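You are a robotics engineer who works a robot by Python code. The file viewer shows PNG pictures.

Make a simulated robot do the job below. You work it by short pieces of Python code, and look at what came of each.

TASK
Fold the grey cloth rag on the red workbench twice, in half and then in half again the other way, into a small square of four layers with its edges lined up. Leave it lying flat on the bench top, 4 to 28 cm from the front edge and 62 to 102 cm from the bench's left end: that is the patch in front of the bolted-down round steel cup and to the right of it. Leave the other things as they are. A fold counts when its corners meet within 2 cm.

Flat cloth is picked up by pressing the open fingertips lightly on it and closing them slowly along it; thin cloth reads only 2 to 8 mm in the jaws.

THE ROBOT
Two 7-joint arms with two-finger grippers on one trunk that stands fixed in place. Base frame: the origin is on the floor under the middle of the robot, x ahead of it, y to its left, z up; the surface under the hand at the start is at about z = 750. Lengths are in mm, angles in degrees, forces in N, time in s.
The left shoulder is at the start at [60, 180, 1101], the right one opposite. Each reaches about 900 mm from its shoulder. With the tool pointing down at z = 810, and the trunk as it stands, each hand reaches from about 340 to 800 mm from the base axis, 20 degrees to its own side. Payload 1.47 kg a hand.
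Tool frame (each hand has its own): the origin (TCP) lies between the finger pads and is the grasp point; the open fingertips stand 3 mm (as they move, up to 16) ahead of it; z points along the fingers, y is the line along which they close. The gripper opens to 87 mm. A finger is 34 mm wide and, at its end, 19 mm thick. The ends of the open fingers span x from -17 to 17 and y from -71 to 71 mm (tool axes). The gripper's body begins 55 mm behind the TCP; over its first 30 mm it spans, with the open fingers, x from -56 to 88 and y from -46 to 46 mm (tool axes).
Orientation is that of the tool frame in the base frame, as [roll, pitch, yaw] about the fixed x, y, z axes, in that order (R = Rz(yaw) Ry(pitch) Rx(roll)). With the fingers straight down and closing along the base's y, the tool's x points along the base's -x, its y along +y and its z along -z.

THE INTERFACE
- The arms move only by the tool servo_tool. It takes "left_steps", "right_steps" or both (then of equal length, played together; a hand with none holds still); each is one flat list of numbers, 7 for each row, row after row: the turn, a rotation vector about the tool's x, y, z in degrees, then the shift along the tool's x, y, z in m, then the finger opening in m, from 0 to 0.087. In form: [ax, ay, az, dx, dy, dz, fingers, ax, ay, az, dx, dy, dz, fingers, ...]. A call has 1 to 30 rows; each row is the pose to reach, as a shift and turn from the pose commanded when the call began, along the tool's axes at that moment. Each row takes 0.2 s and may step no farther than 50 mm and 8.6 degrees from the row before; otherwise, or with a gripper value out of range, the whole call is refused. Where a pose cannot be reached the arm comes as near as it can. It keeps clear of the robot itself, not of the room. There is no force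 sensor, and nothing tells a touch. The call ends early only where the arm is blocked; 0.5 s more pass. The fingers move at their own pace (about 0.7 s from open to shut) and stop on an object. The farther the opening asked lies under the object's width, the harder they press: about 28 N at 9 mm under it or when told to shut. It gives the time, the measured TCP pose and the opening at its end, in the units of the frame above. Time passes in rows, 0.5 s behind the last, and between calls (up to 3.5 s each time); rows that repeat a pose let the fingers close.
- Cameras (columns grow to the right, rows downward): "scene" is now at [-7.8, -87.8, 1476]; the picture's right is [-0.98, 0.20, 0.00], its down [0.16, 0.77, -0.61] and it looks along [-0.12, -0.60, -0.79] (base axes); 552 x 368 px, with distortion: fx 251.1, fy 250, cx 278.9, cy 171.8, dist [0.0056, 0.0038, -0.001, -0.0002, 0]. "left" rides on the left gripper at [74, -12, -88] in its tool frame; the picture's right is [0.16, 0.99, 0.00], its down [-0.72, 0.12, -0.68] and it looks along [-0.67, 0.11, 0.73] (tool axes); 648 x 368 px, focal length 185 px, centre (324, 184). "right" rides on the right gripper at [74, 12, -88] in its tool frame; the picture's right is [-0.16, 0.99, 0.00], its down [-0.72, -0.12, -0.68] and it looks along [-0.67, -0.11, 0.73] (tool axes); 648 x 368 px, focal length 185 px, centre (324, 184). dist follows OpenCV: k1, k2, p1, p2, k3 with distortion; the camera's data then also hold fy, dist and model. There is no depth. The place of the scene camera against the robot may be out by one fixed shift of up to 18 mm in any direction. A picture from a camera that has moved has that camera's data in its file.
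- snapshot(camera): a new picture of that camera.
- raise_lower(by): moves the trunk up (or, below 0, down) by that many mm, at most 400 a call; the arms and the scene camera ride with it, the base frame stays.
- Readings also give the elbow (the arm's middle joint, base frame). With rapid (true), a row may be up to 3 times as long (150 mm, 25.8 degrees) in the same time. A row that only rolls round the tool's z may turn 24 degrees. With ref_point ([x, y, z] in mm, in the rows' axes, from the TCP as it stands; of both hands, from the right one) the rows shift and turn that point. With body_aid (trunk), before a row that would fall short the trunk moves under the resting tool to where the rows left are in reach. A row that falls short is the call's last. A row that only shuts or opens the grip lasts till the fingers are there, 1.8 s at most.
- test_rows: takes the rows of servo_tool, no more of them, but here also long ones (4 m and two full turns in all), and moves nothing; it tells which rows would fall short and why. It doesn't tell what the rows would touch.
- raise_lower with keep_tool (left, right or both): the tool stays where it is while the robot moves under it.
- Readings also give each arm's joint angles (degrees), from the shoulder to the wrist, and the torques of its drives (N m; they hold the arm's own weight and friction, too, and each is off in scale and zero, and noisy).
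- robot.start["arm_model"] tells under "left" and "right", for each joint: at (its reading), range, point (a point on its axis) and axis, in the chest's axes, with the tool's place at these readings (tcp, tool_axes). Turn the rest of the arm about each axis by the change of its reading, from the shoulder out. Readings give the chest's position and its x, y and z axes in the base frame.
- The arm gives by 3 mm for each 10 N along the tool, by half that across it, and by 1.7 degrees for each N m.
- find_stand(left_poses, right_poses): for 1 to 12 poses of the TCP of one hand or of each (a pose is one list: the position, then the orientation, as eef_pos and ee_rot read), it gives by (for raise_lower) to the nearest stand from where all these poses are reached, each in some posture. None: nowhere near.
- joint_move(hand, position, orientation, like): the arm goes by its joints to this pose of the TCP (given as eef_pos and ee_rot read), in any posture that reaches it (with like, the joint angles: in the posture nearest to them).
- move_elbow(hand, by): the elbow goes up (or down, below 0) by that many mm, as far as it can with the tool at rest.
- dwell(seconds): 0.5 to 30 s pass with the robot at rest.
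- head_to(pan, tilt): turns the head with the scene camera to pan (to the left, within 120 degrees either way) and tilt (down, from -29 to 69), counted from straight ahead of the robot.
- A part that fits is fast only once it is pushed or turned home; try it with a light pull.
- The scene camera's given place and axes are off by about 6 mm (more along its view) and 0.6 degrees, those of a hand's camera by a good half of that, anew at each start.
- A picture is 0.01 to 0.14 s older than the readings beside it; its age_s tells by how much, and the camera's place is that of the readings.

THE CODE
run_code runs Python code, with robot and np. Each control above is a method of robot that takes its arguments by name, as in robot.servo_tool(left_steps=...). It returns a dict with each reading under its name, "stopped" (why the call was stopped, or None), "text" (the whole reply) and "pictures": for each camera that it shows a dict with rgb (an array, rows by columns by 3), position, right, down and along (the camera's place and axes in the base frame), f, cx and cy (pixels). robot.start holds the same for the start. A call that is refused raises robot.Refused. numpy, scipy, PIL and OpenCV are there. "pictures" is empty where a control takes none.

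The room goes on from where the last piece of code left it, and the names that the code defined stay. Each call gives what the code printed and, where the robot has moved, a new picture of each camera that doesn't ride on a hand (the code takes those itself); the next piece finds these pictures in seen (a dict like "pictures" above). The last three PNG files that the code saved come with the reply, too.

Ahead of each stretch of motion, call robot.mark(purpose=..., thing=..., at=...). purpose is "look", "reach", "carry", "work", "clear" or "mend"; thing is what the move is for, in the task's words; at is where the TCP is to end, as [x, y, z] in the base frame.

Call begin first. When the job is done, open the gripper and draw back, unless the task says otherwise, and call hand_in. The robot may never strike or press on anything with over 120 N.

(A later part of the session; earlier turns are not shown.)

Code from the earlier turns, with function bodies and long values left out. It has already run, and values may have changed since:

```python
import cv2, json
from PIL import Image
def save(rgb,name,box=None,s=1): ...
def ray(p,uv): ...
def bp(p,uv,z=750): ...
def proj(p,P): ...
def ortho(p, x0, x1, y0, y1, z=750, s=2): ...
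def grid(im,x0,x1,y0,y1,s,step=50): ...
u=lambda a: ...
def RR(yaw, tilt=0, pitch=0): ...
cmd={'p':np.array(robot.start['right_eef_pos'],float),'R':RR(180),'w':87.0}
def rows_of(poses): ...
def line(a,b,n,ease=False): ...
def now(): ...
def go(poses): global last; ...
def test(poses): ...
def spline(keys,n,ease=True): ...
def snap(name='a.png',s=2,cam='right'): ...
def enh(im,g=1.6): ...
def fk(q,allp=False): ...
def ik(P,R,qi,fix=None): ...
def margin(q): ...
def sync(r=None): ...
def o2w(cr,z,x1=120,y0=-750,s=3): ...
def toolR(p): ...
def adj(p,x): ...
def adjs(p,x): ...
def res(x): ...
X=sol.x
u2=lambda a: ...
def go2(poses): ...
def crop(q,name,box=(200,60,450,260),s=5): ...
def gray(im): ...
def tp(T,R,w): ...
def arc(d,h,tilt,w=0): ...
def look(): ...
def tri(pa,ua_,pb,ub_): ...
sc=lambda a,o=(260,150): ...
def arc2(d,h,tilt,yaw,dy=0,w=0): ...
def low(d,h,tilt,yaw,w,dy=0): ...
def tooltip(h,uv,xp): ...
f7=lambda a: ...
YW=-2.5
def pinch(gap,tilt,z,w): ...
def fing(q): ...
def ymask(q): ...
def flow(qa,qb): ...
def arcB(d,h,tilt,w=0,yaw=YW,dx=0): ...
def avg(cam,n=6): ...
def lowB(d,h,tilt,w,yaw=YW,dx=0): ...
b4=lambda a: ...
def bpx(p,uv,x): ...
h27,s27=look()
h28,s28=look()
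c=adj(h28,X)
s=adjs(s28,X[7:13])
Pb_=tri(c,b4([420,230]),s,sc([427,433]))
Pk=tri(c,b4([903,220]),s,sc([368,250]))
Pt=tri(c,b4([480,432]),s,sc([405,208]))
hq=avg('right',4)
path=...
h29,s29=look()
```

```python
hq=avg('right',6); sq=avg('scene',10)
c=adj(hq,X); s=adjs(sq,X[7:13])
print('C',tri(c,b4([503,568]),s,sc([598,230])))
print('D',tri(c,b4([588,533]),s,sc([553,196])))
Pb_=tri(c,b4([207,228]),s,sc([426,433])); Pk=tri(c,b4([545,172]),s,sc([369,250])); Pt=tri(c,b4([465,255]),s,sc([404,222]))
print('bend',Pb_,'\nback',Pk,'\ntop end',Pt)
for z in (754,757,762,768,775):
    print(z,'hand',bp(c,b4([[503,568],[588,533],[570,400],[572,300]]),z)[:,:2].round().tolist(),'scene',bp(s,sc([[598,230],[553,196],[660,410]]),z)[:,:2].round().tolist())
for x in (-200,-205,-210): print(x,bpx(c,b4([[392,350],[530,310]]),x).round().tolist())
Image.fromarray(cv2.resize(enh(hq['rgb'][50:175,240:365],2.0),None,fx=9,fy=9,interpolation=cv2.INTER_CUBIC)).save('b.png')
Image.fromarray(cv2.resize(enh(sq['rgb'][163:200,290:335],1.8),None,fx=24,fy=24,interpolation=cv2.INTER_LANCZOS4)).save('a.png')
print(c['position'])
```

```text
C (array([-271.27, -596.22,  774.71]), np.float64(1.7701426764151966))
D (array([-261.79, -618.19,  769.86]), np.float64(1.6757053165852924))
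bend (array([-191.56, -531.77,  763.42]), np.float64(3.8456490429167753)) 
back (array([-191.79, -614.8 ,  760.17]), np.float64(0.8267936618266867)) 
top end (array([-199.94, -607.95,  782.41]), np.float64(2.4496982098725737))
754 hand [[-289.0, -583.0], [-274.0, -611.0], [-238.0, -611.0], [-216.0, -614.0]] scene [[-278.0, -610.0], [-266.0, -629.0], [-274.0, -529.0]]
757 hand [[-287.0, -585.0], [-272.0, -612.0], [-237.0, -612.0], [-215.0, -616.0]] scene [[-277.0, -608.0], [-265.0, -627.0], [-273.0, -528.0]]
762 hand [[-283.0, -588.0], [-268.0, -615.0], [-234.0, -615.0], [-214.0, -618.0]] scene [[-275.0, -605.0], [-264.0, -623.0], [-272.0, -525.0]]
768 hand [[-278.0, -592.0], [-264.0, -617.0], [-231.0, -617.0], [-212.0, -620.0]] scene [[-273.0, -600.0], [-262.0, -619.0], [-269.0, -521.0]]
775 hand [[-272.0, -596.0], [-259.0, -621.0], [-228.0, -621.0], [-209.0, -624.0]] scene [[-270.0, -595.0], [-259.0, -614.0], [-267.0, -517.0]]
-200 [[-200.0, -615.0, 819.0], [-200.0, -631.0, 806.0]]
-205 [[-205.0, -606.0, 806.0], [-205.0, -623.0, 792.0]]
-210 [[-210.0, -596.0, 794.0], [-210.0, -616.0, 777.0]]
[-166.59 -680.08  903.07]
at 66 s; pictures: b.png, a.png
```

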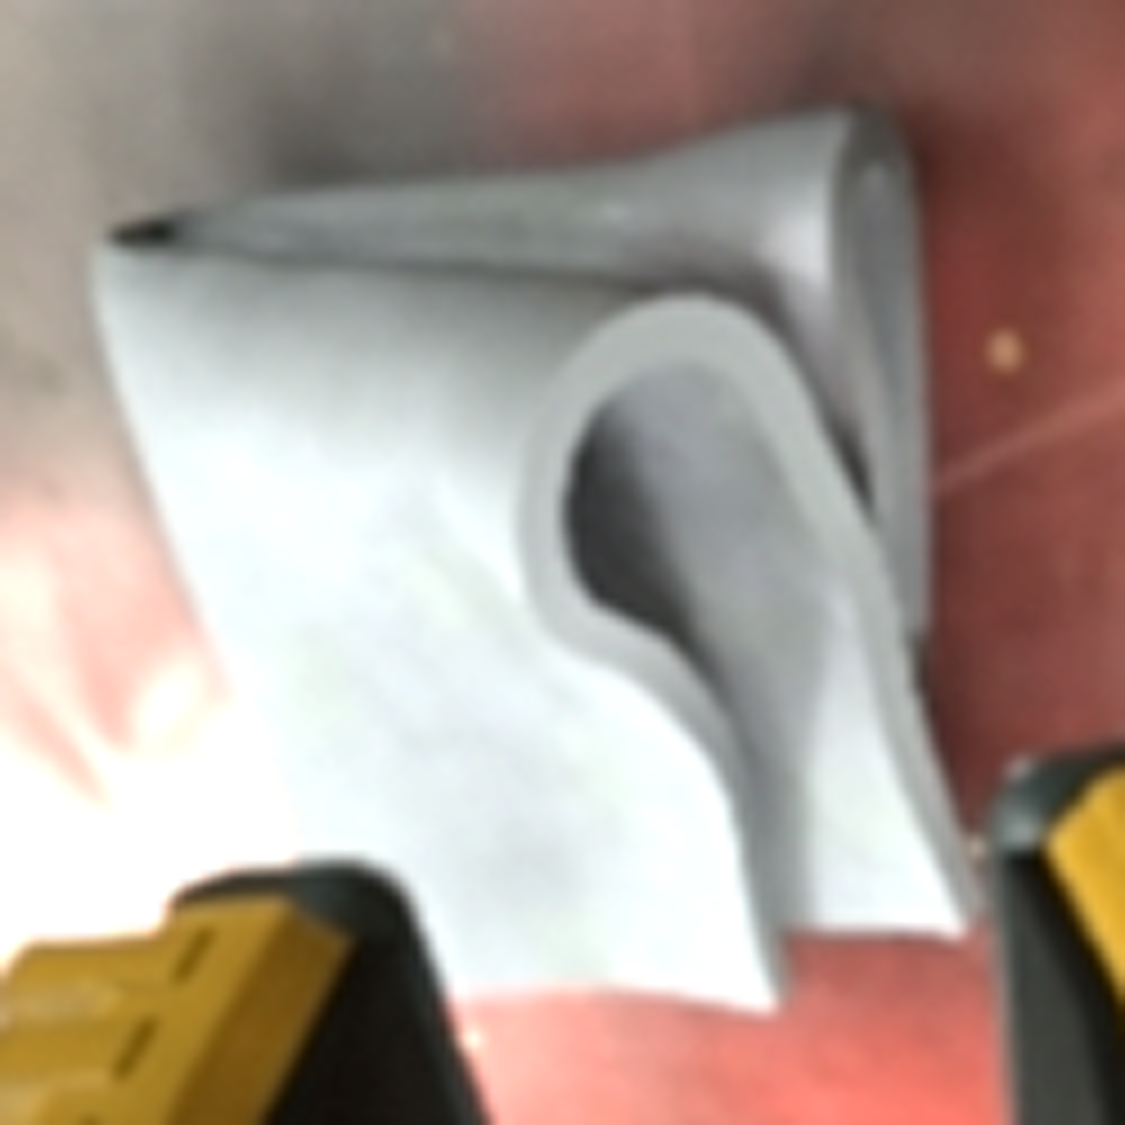

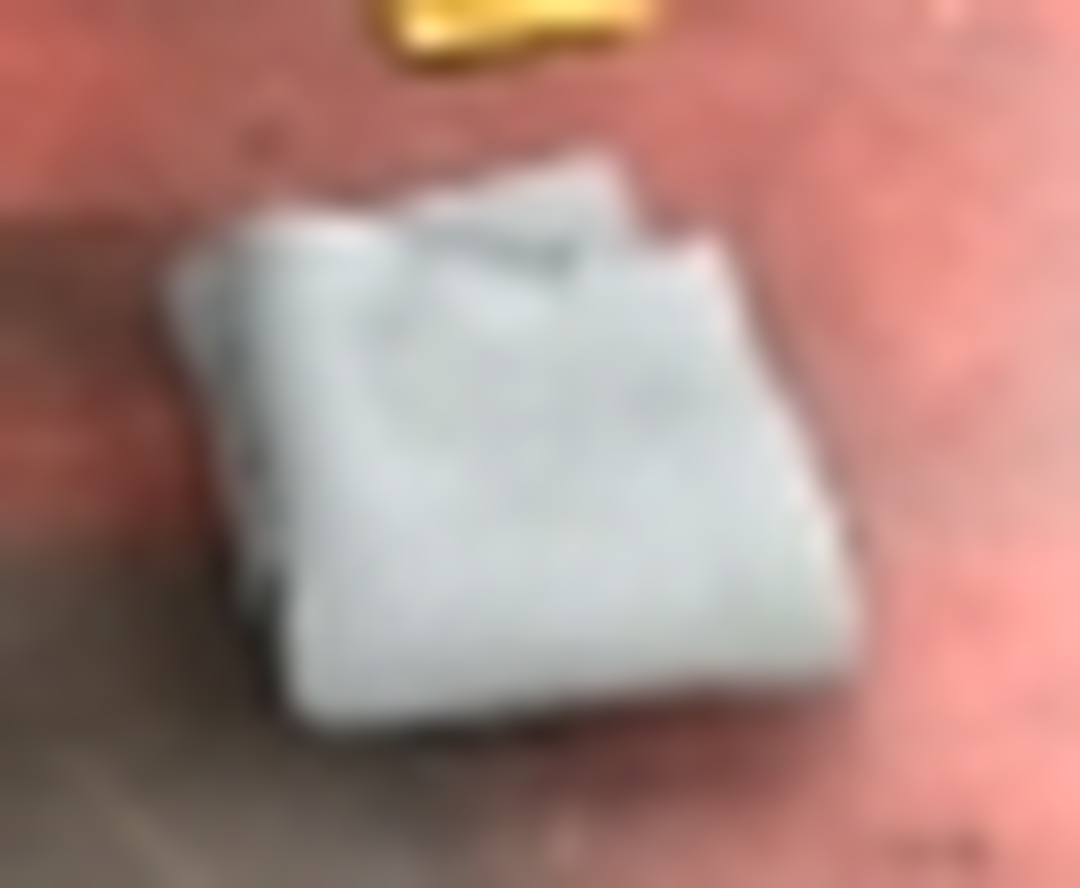

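```python
R3=RR(YW,8)
path=spline([now(),([-246,-616,822],RR(YW,17),36),([-254,-606,803],RR(YW,10),36),([-254,-606,781],R3,36)],7)
test(path)
robot.mark(purpose='mend',thing='grey cloth rag',at=[-254,-606,781])
r=go2(path[:4]); h30=avg('right',3); s30=avg('scene',3)
r=go2(path[4:]); h31=avg('right',3); s31=avg('scene',3)
def zoom(q,box=(220,60,440,245),s=6,g=1.9): return cv2.resize(enh(q['rgb'][box[1]:box[3],box[0]:box[2]],g),None,fx=s,fy=s,interpolation=cv2.INTER_CUBIC)
Image.fromarray(zoom(h30)).save('a.png'); Image.fromarray(zoom(h31)).save('b.png'); save(s31['rgb'],'c.png',(260,150,380,240),10)
```

```text
every row is in reach
stopped None t 67.6 cmd [-253.1 -607.2  807.3] got [-252.9, -608.2, 806.7] [-168.5, 0.0, -2.2] w 38.0
  q [90.6, 58.4, -57.6, 83.5, 60.4, 64.1, 22.0] tau [4.7, -21.73, -6.57, -3.25, -0.69, 0.21, 0.17] elbow [28.6, -537.6, 1152.6] chest [29.7, -0.4, 1099.2]
stopped None t 68.5 cmd [-254. -606.  781.] got [-254.4, -605.5, 782.0] [-171.8, 0.0, -2.3] w 38.0
  q [91.7, 59.4, -54.6, 84.9, 64.6, 59.6, 18.9] tau [4.51, -22.77, -6.17, -2.52, -0.45, 0.06, 0.17] elbow [20.0, -540.0, 1142.8] chest [29.8, -0.4, 1099.2]
at 69 s; pictures: scene, a.png, b.png, c.png
```

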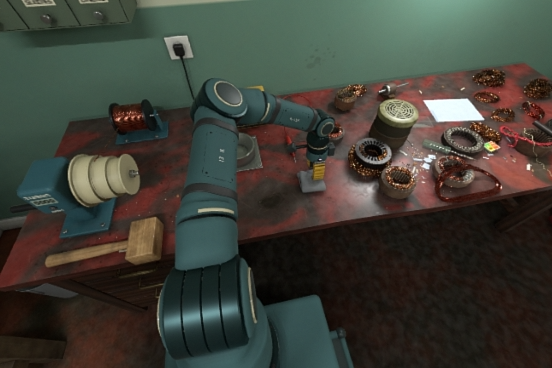

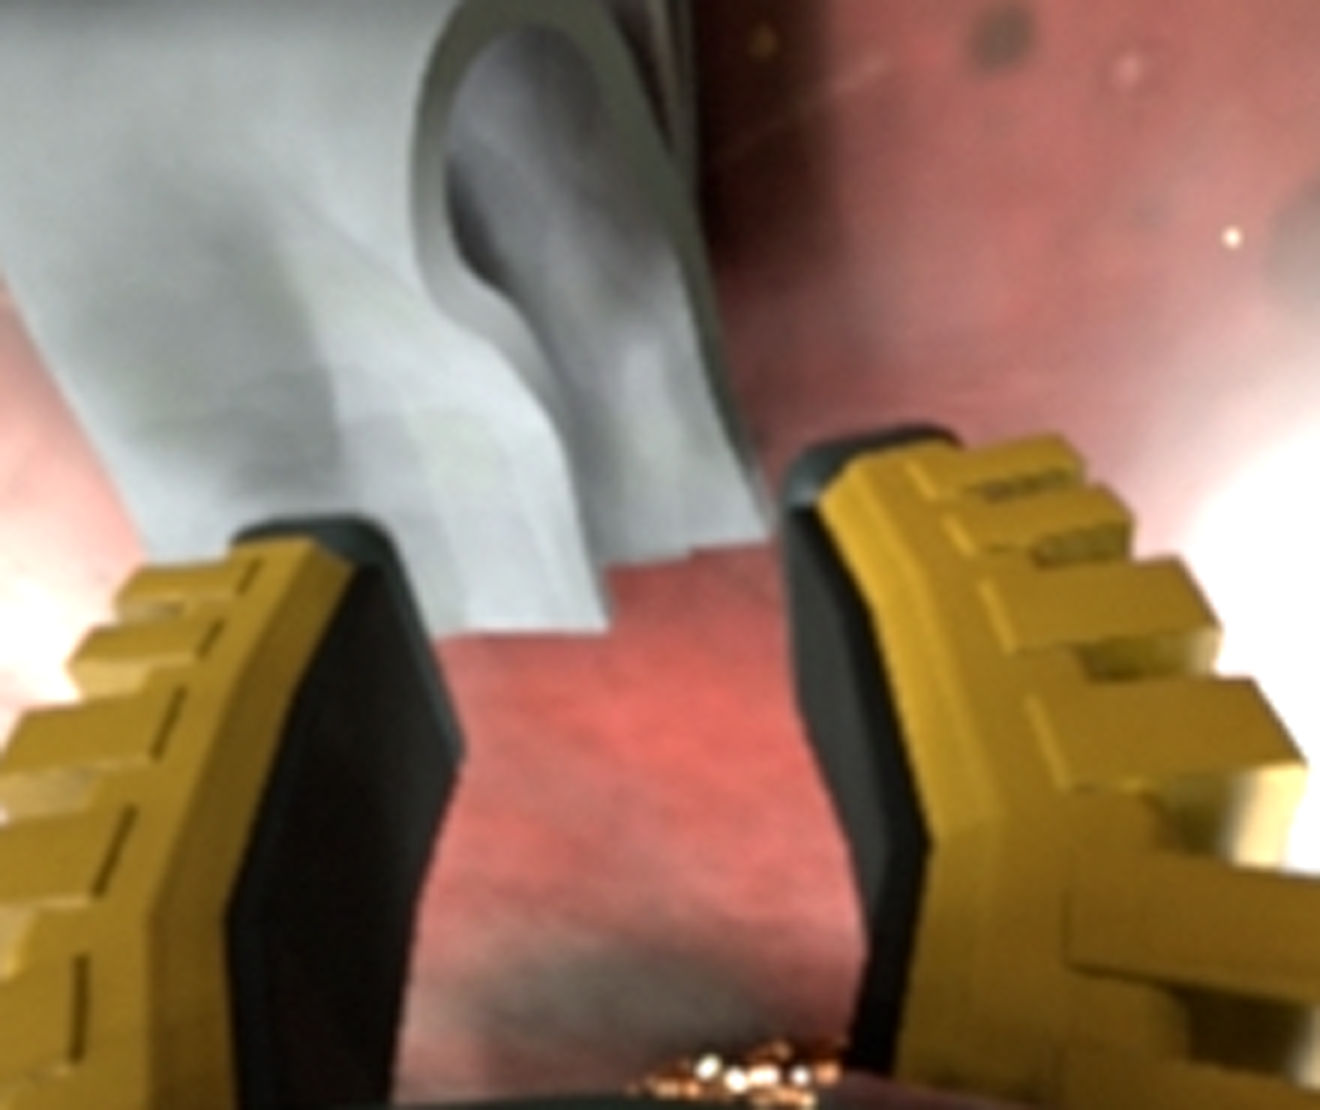

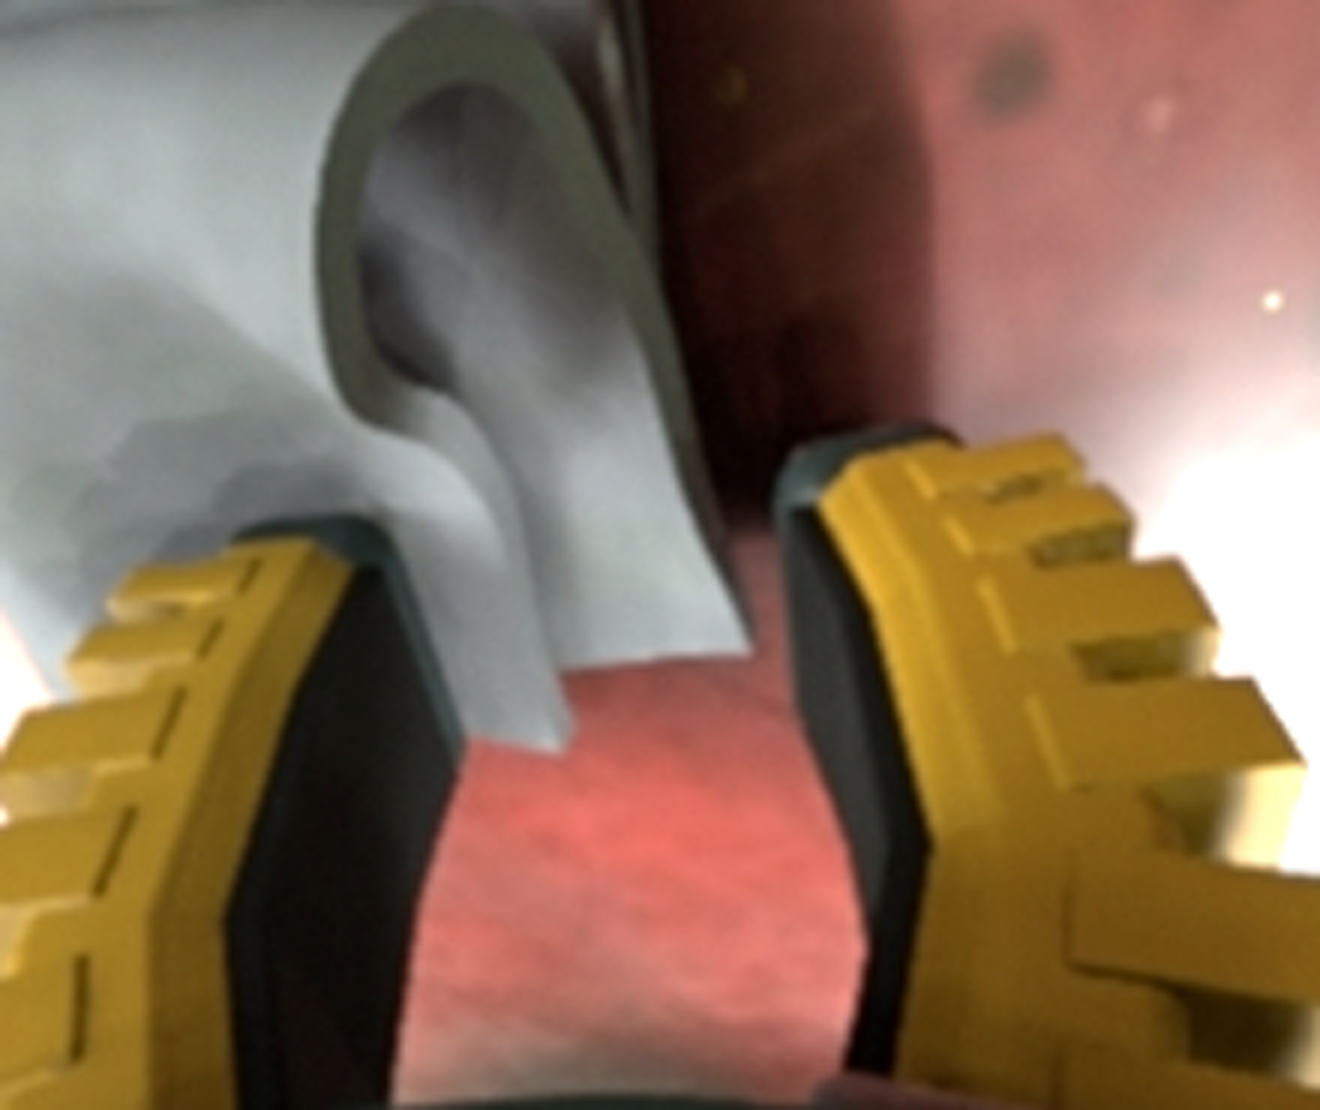

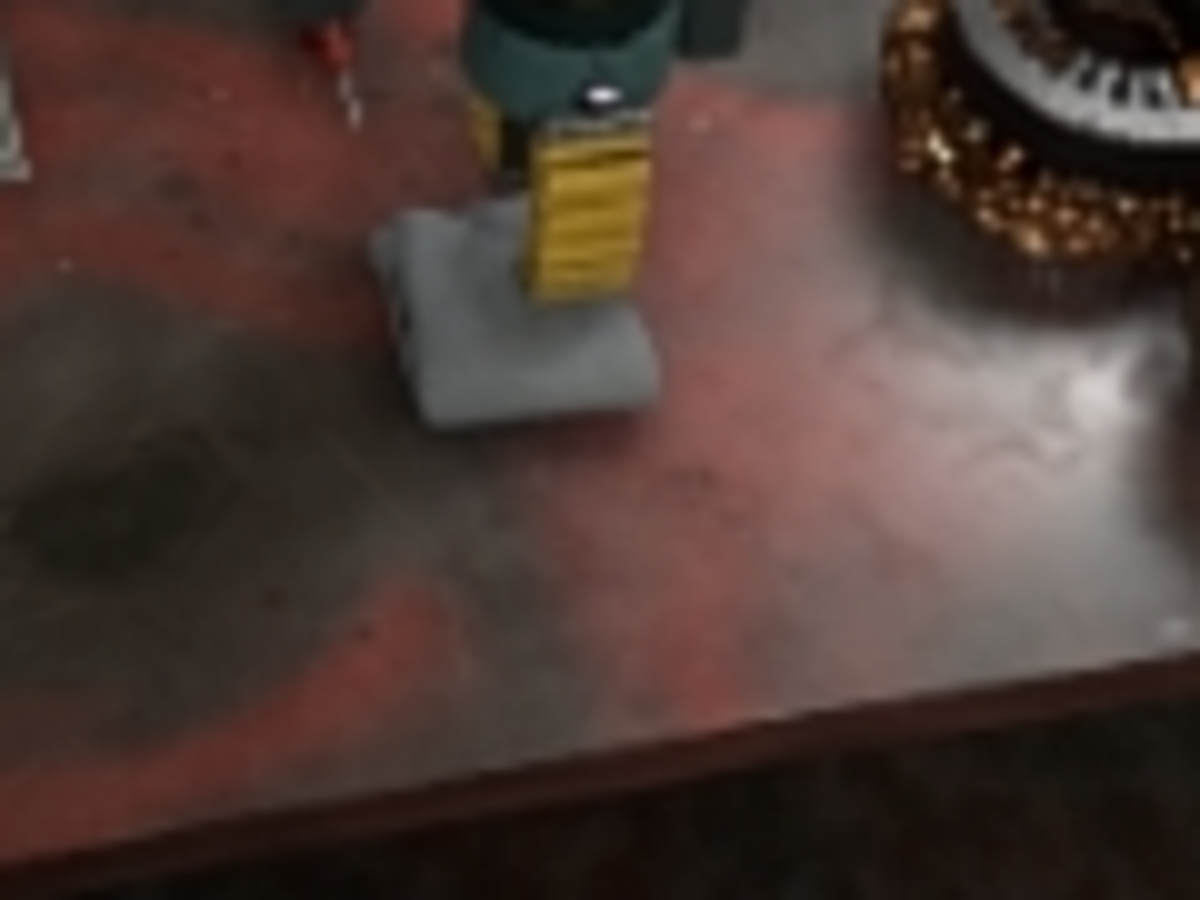

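```python
z6=lambda a:(np.array(a,float)+0.5)/6-0.5+[220,60]
c0=adj(h29,X); c1=adj(h30,X); c2=adj(h31,X)
print('C',tri(c0,b4([503,568]),c1,z6([606,630])),'D',tri(c0,b4([588,533]),c1,z6([770,540])))
for z in (752,755,758): print('peek',z,bp(c1,z6([[690,555]]),z))
path=[([-254.2,-606-k,780.5],R3,36) for k in (3,7,11,14)]
robot.mark(purpose='mend',thing='grey cloth rag',at=[-254,-620,780])
r=go2(path); h32=avg('right',3); s32=avg('scene',3)
Image.fromarray(zoom(h32)).save('b.png'); save(s32['rgb'],'c.png',(260,150,380,240),10)
Image.fromarray(np.hstack([grid(enh(ortho(adj(h,X),-310,-170,-660,-500,765,5)),-310,-170,-660,-500,5,20) for h in (h31,h32)])).save('a.png')
```

```text
C (array([-272.38, -596.76,  775.83]), np.float64(1.492932910557414)) D (array([-261.19, -619.82,  773.39]), np.float64(1.588342415872583))
peek 752 [[-277.96 -603.98  752.  ]]
peek 755 [[-275.96 -604.75  755.  ]]
peek 758 [[-273.96 -605.52  758.  ]]
stopped None t 69.6 cmd [-254.2 -620.   780.5] got [-253.3, -620.1, 781.2] [-171.8, 0.0, -2.3] w 38.0
  q [92.1, 60.2, -54.7, 81.7, 63.9, 60.7, 21.3] tau [4.52, -22.55, -5.93, -2.59, -0.52, 0.13, 0.18] elbow [16.5, -542.6, 1141.9] chest [29.8, -0.5, 1099.2]
at 70 s; pictures: scene, b.png, c.png, a.png
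```

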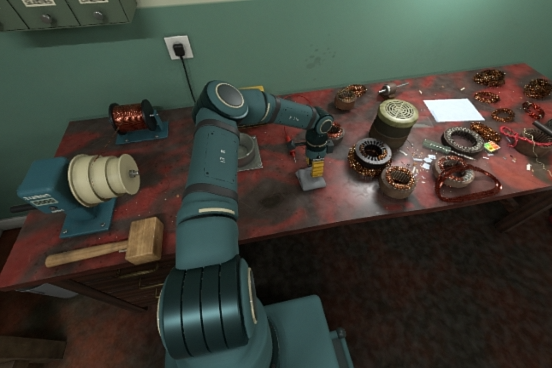

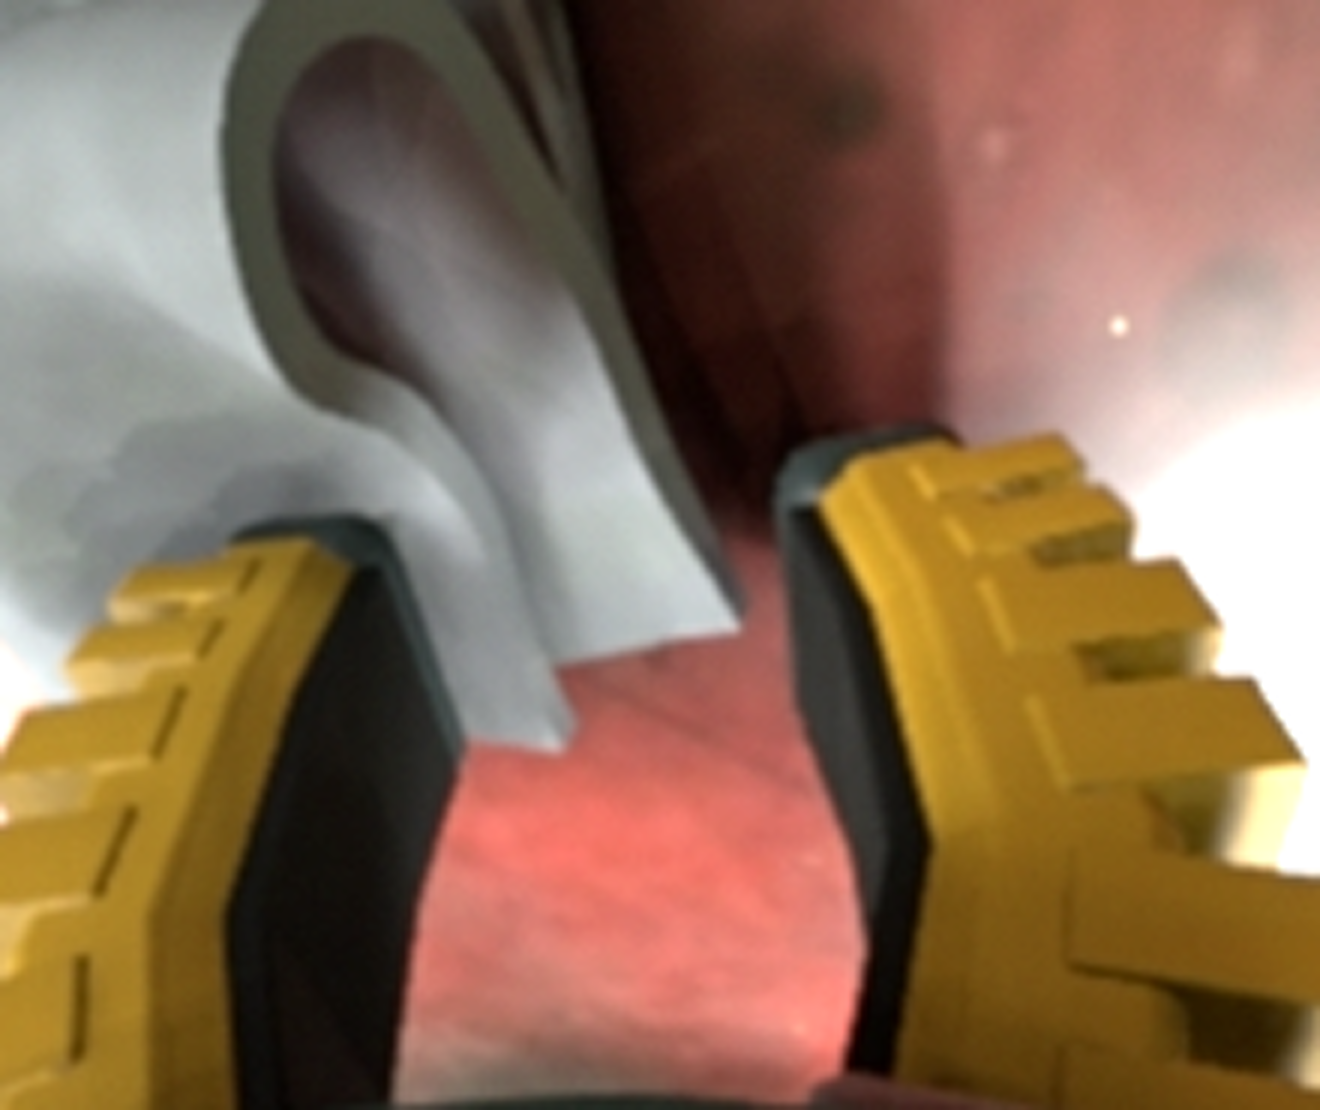

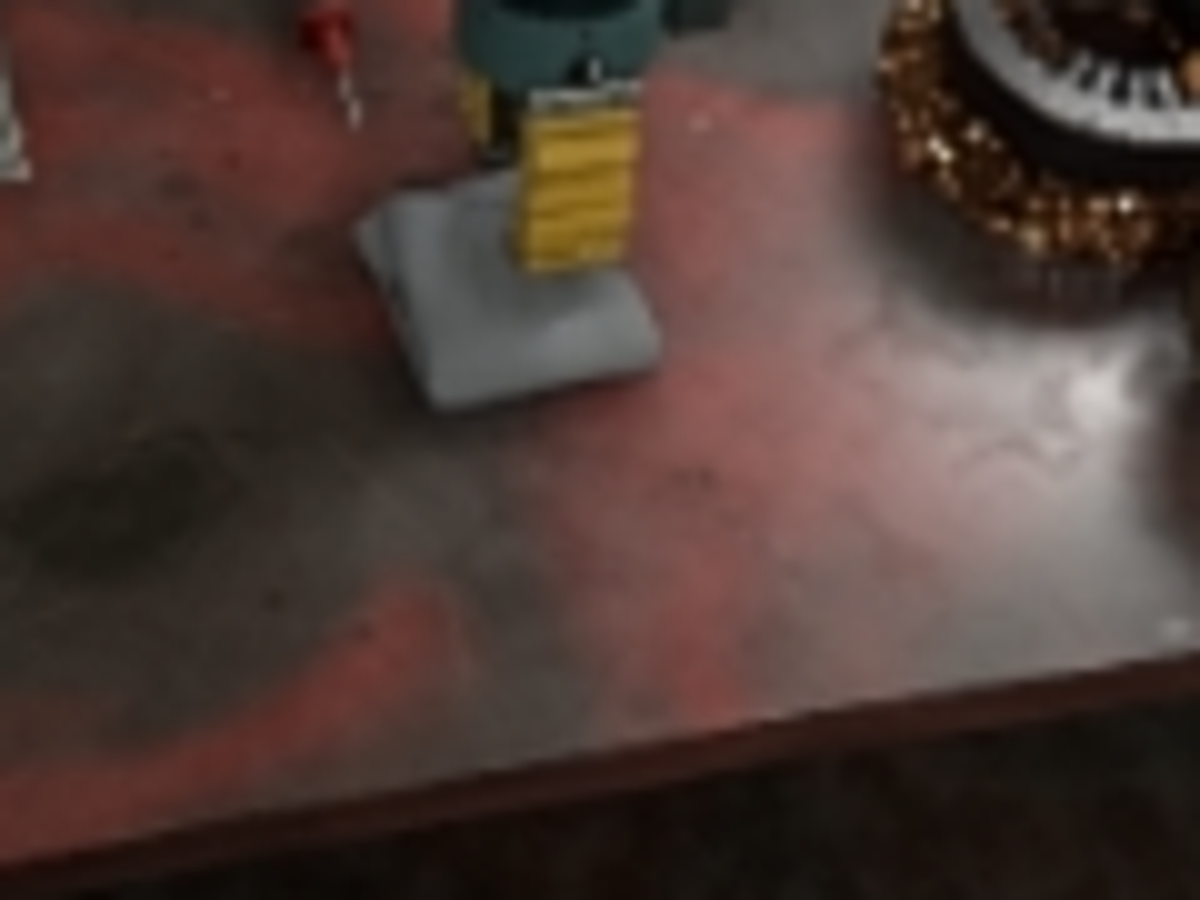

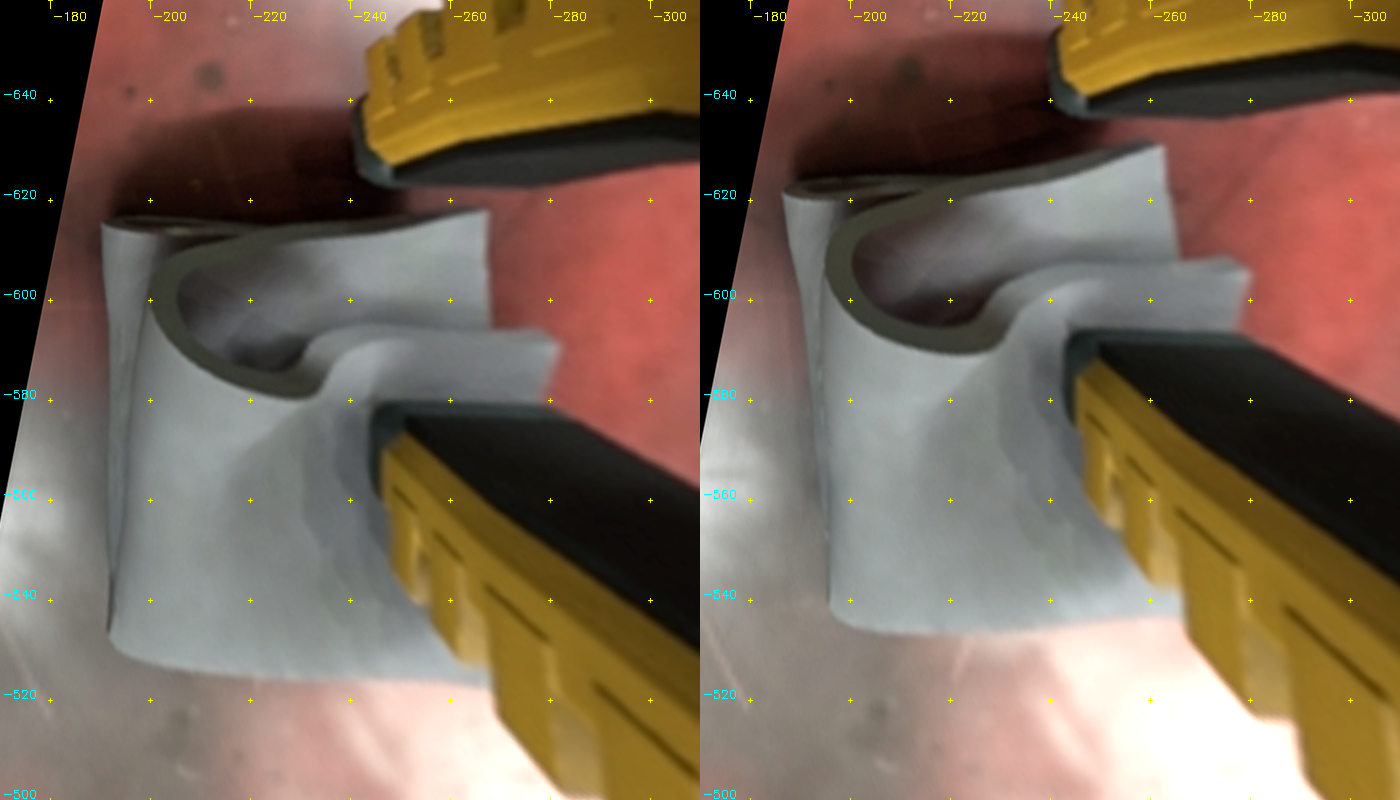

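```python
Mx=R3.as_matrix(); F=cmd['p']+13*Mx[:,2]-19*Mx[:,1]   # front fingertip
def front_fixed(gap,w,tilt,dz):
    R=RR(YW,tilt); M_=R.as_matrix()
    return (F+[0,0,dz]-13*M_[:,2]+gap/2*M_[:,1],R,w)
path=[front_fixed(38,36,10,2),front_fixed(34,32,11,3),front_fixed(30,28,12,3),front_fixed(26,24,13,3),front_fixed(22,20,14,3)]
print([p_[0] for p_ in path])
robot.mark(purpose='mend',thing='grey cloth rag',at=list(path[-1][0].round()))
r=go2(path); h33=avg('right',3); s33=avg('scene',3)
Image.fromarray(zoom(h33,(220,40,440,245))).save('b.png'); save(s33['rgb'],'c.png',(260,150,380,240),10)
def cmp(hs,name='a.png',z=765): Image.fromarray(np.hstack([grid(enh(ortho(adj(h,X),-310,-170,-660,-500,z,5)),-310,-170,-660,-500,5,20) for h in hs])).save(name)
cmp((h32,h33))
```

```text
[array([-254.22, -620.34,  781.77]), array([-254.14, -618.55,  782.79]), array([-254.06, -616.75,  782.87]), array([-253.98, -614.97,  783.01]), array([-253.9 , -613.2 ,  783.22])]
stopped None t 71.1 cmd [-253.9 -613.2  783.2] got [-253.4, -613.5, 782.3] [-165.7, 0.0, -2.3] w 21.1
  q [91.8, 62.1, -56.4, 78.4, 59.0, 65.4, 25.8] tau [4.69, -22.86, -6.59, -2.83, -0.74, 0.31, 0.19] elbow [21.1, -540.4, 1130.2] chest [29.9, -0.5, 1099.2]
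at 71 s; pictures: scene, b.png, c.png, a.png
```

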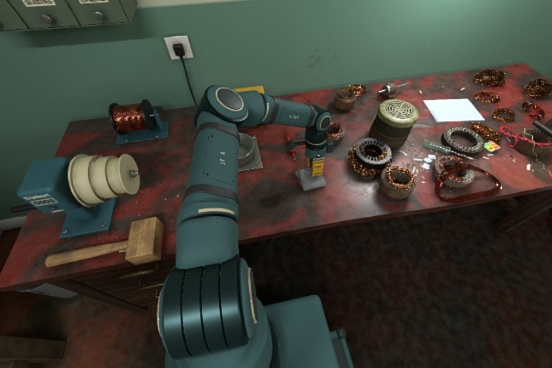

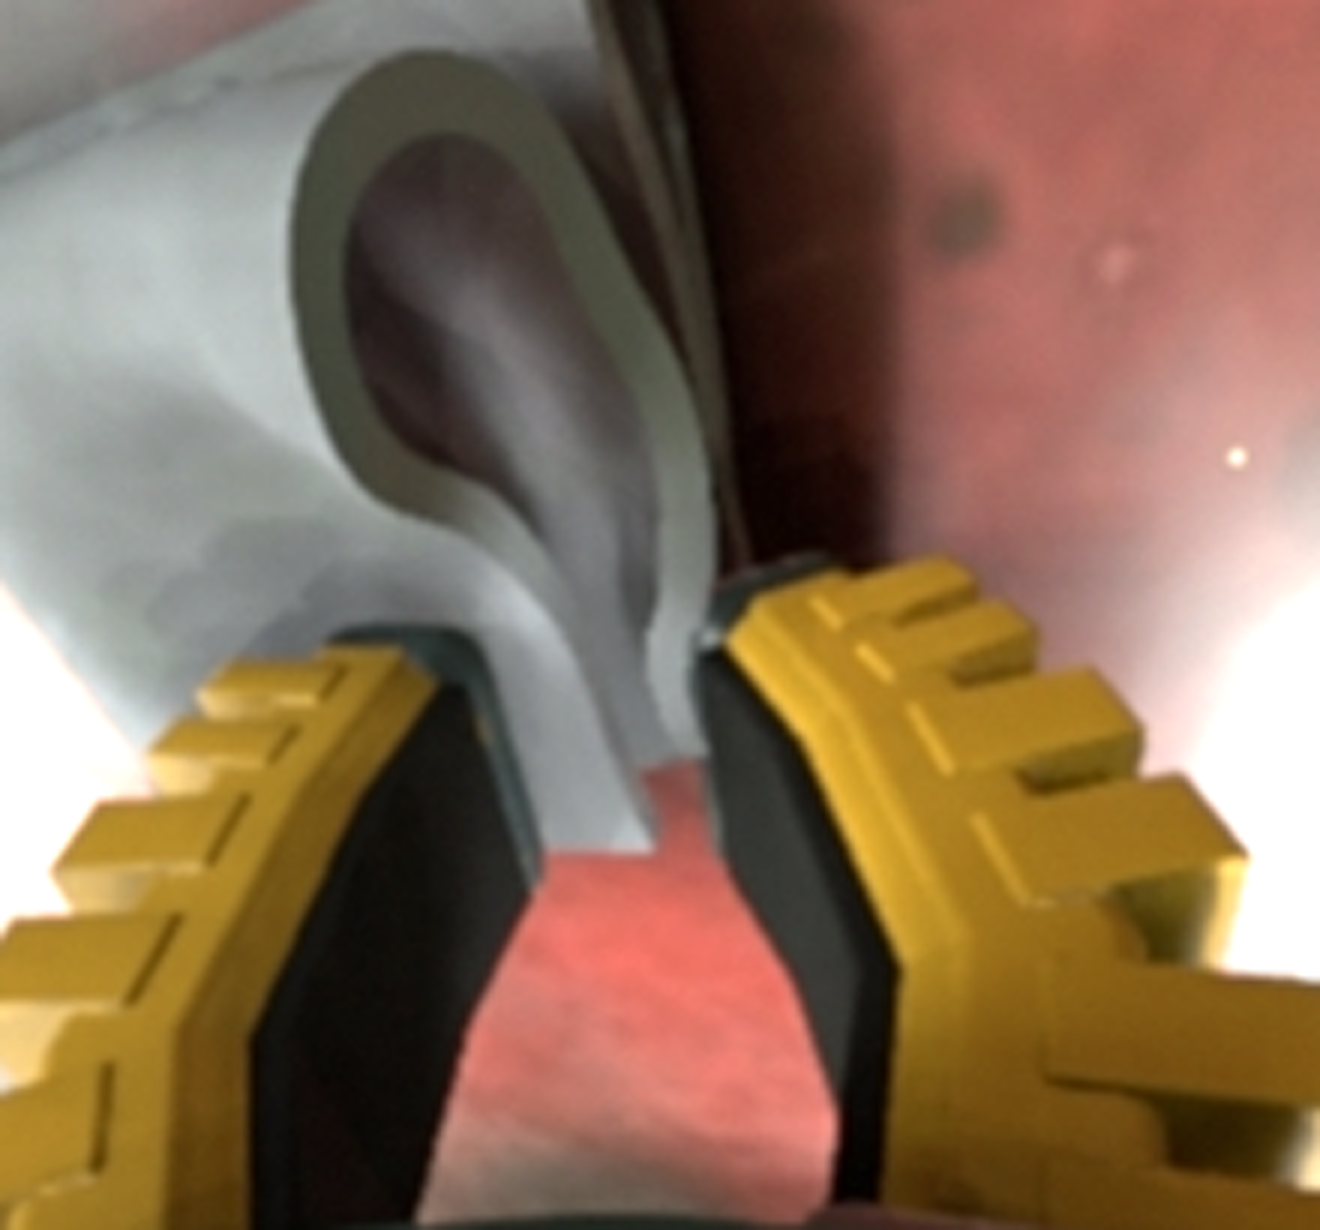

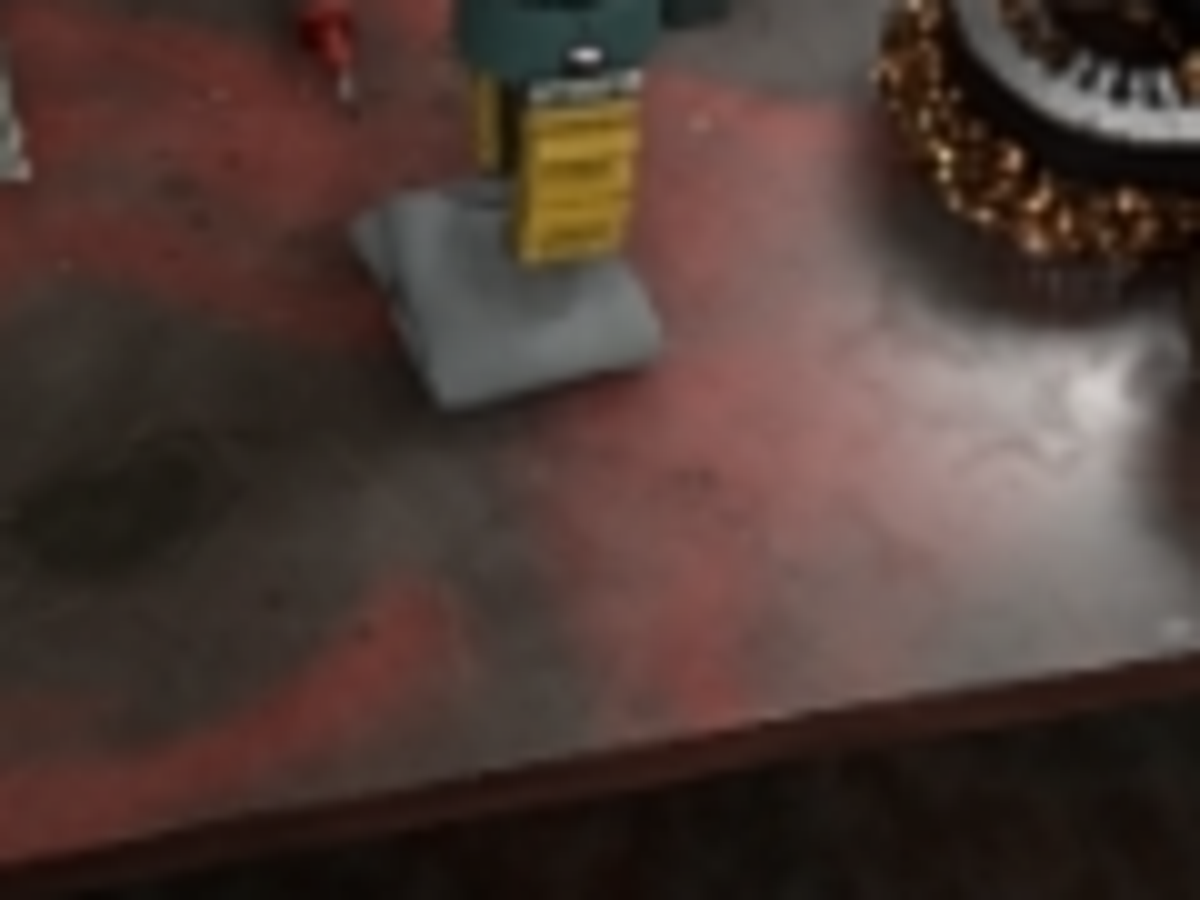

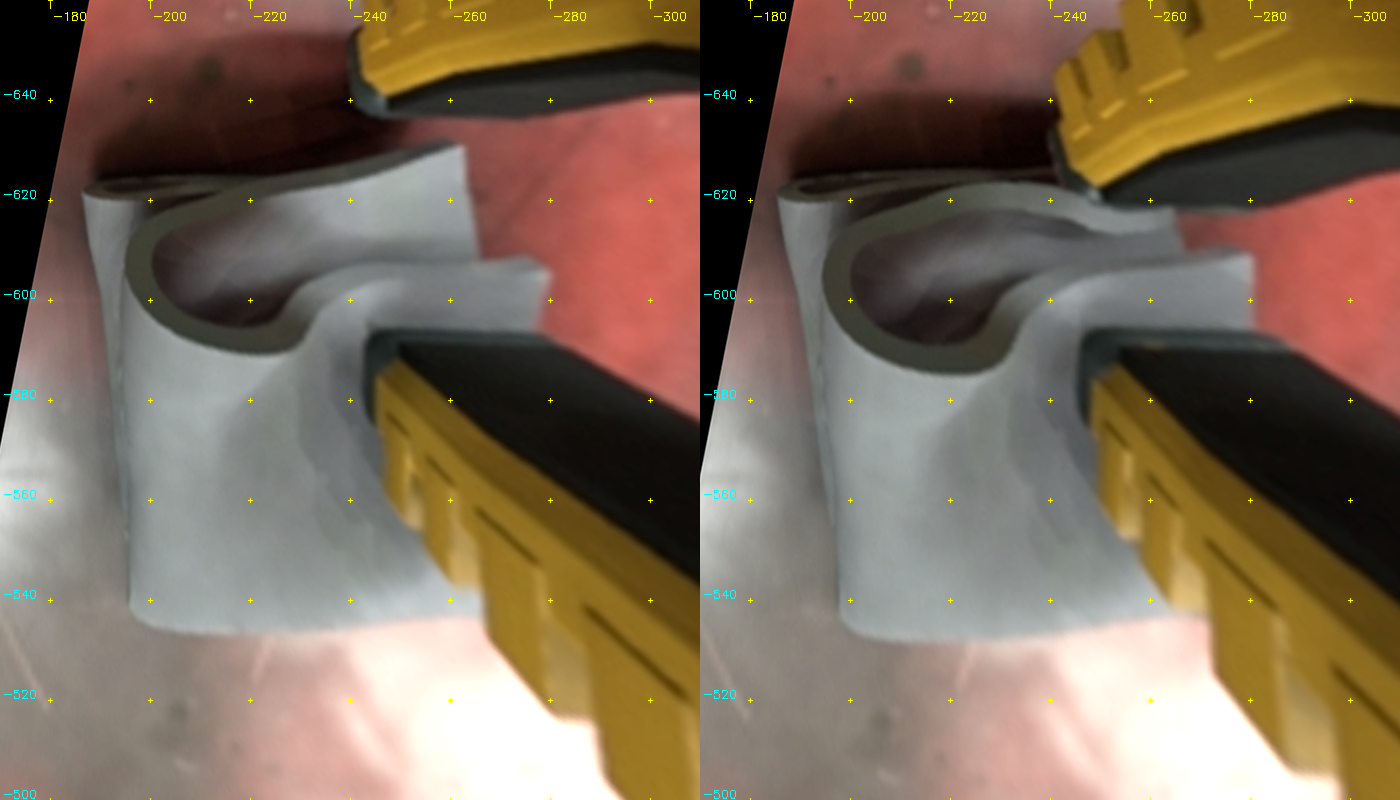

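```python
Mx=cmd['R'].as_matrix(); Bk=cmd['p']+12*Mx[:,2]+11*Mx[:,1]; print(Bk)
def back_fixed(gap,w,tilt,dz,dy=0,dx=0,yaw=YW):
    R=RR(yaw,tilt); M_=R.as_matrix()
    return (Bk+[dx,dy,dz]-12*M_[:,2]-gap/2*M_[:,1],R,w)
path=[back_fixed(22,20,15.5,0.7),back_fixed(22,20,17,1.4),back_fixed(22,20,18.5,2.1),back_fixed(22,20,20,2.8)]
robot.mark(purpose='mend',thing='grey cloth rag',at=list(path[-1][0].round()))
r=go2(path); h34=avg('right',3); s34=avg('scene',3)
Image.fromarray(zoom(h34,(220,40,440,245))).save('b.png'); save(s34['rgb'],'c.png',(260,150,380,240),10)
cmp((h33,h34))
```

```text
[-254.24 -620.96  768.92]
stopped None t 72.2 cmd [-254.  -614.7  786.8] got [-252.5, -614.7, 786.5] [-159.9, 0.0, -2.2] w 21.1
  q [92.2, 64.3, -57.8, 73.4, 54.6, 71.0, 30.3] tau [4.63, -22.98, -6.33, -2.65, -0.76, 0.37, 0.18] elbow [16.4, -540.9, 1116.7] chest [29.8, -0.5, 1099.2]
at 72 s; pictures: scene, b.png, c.png, a.png
```

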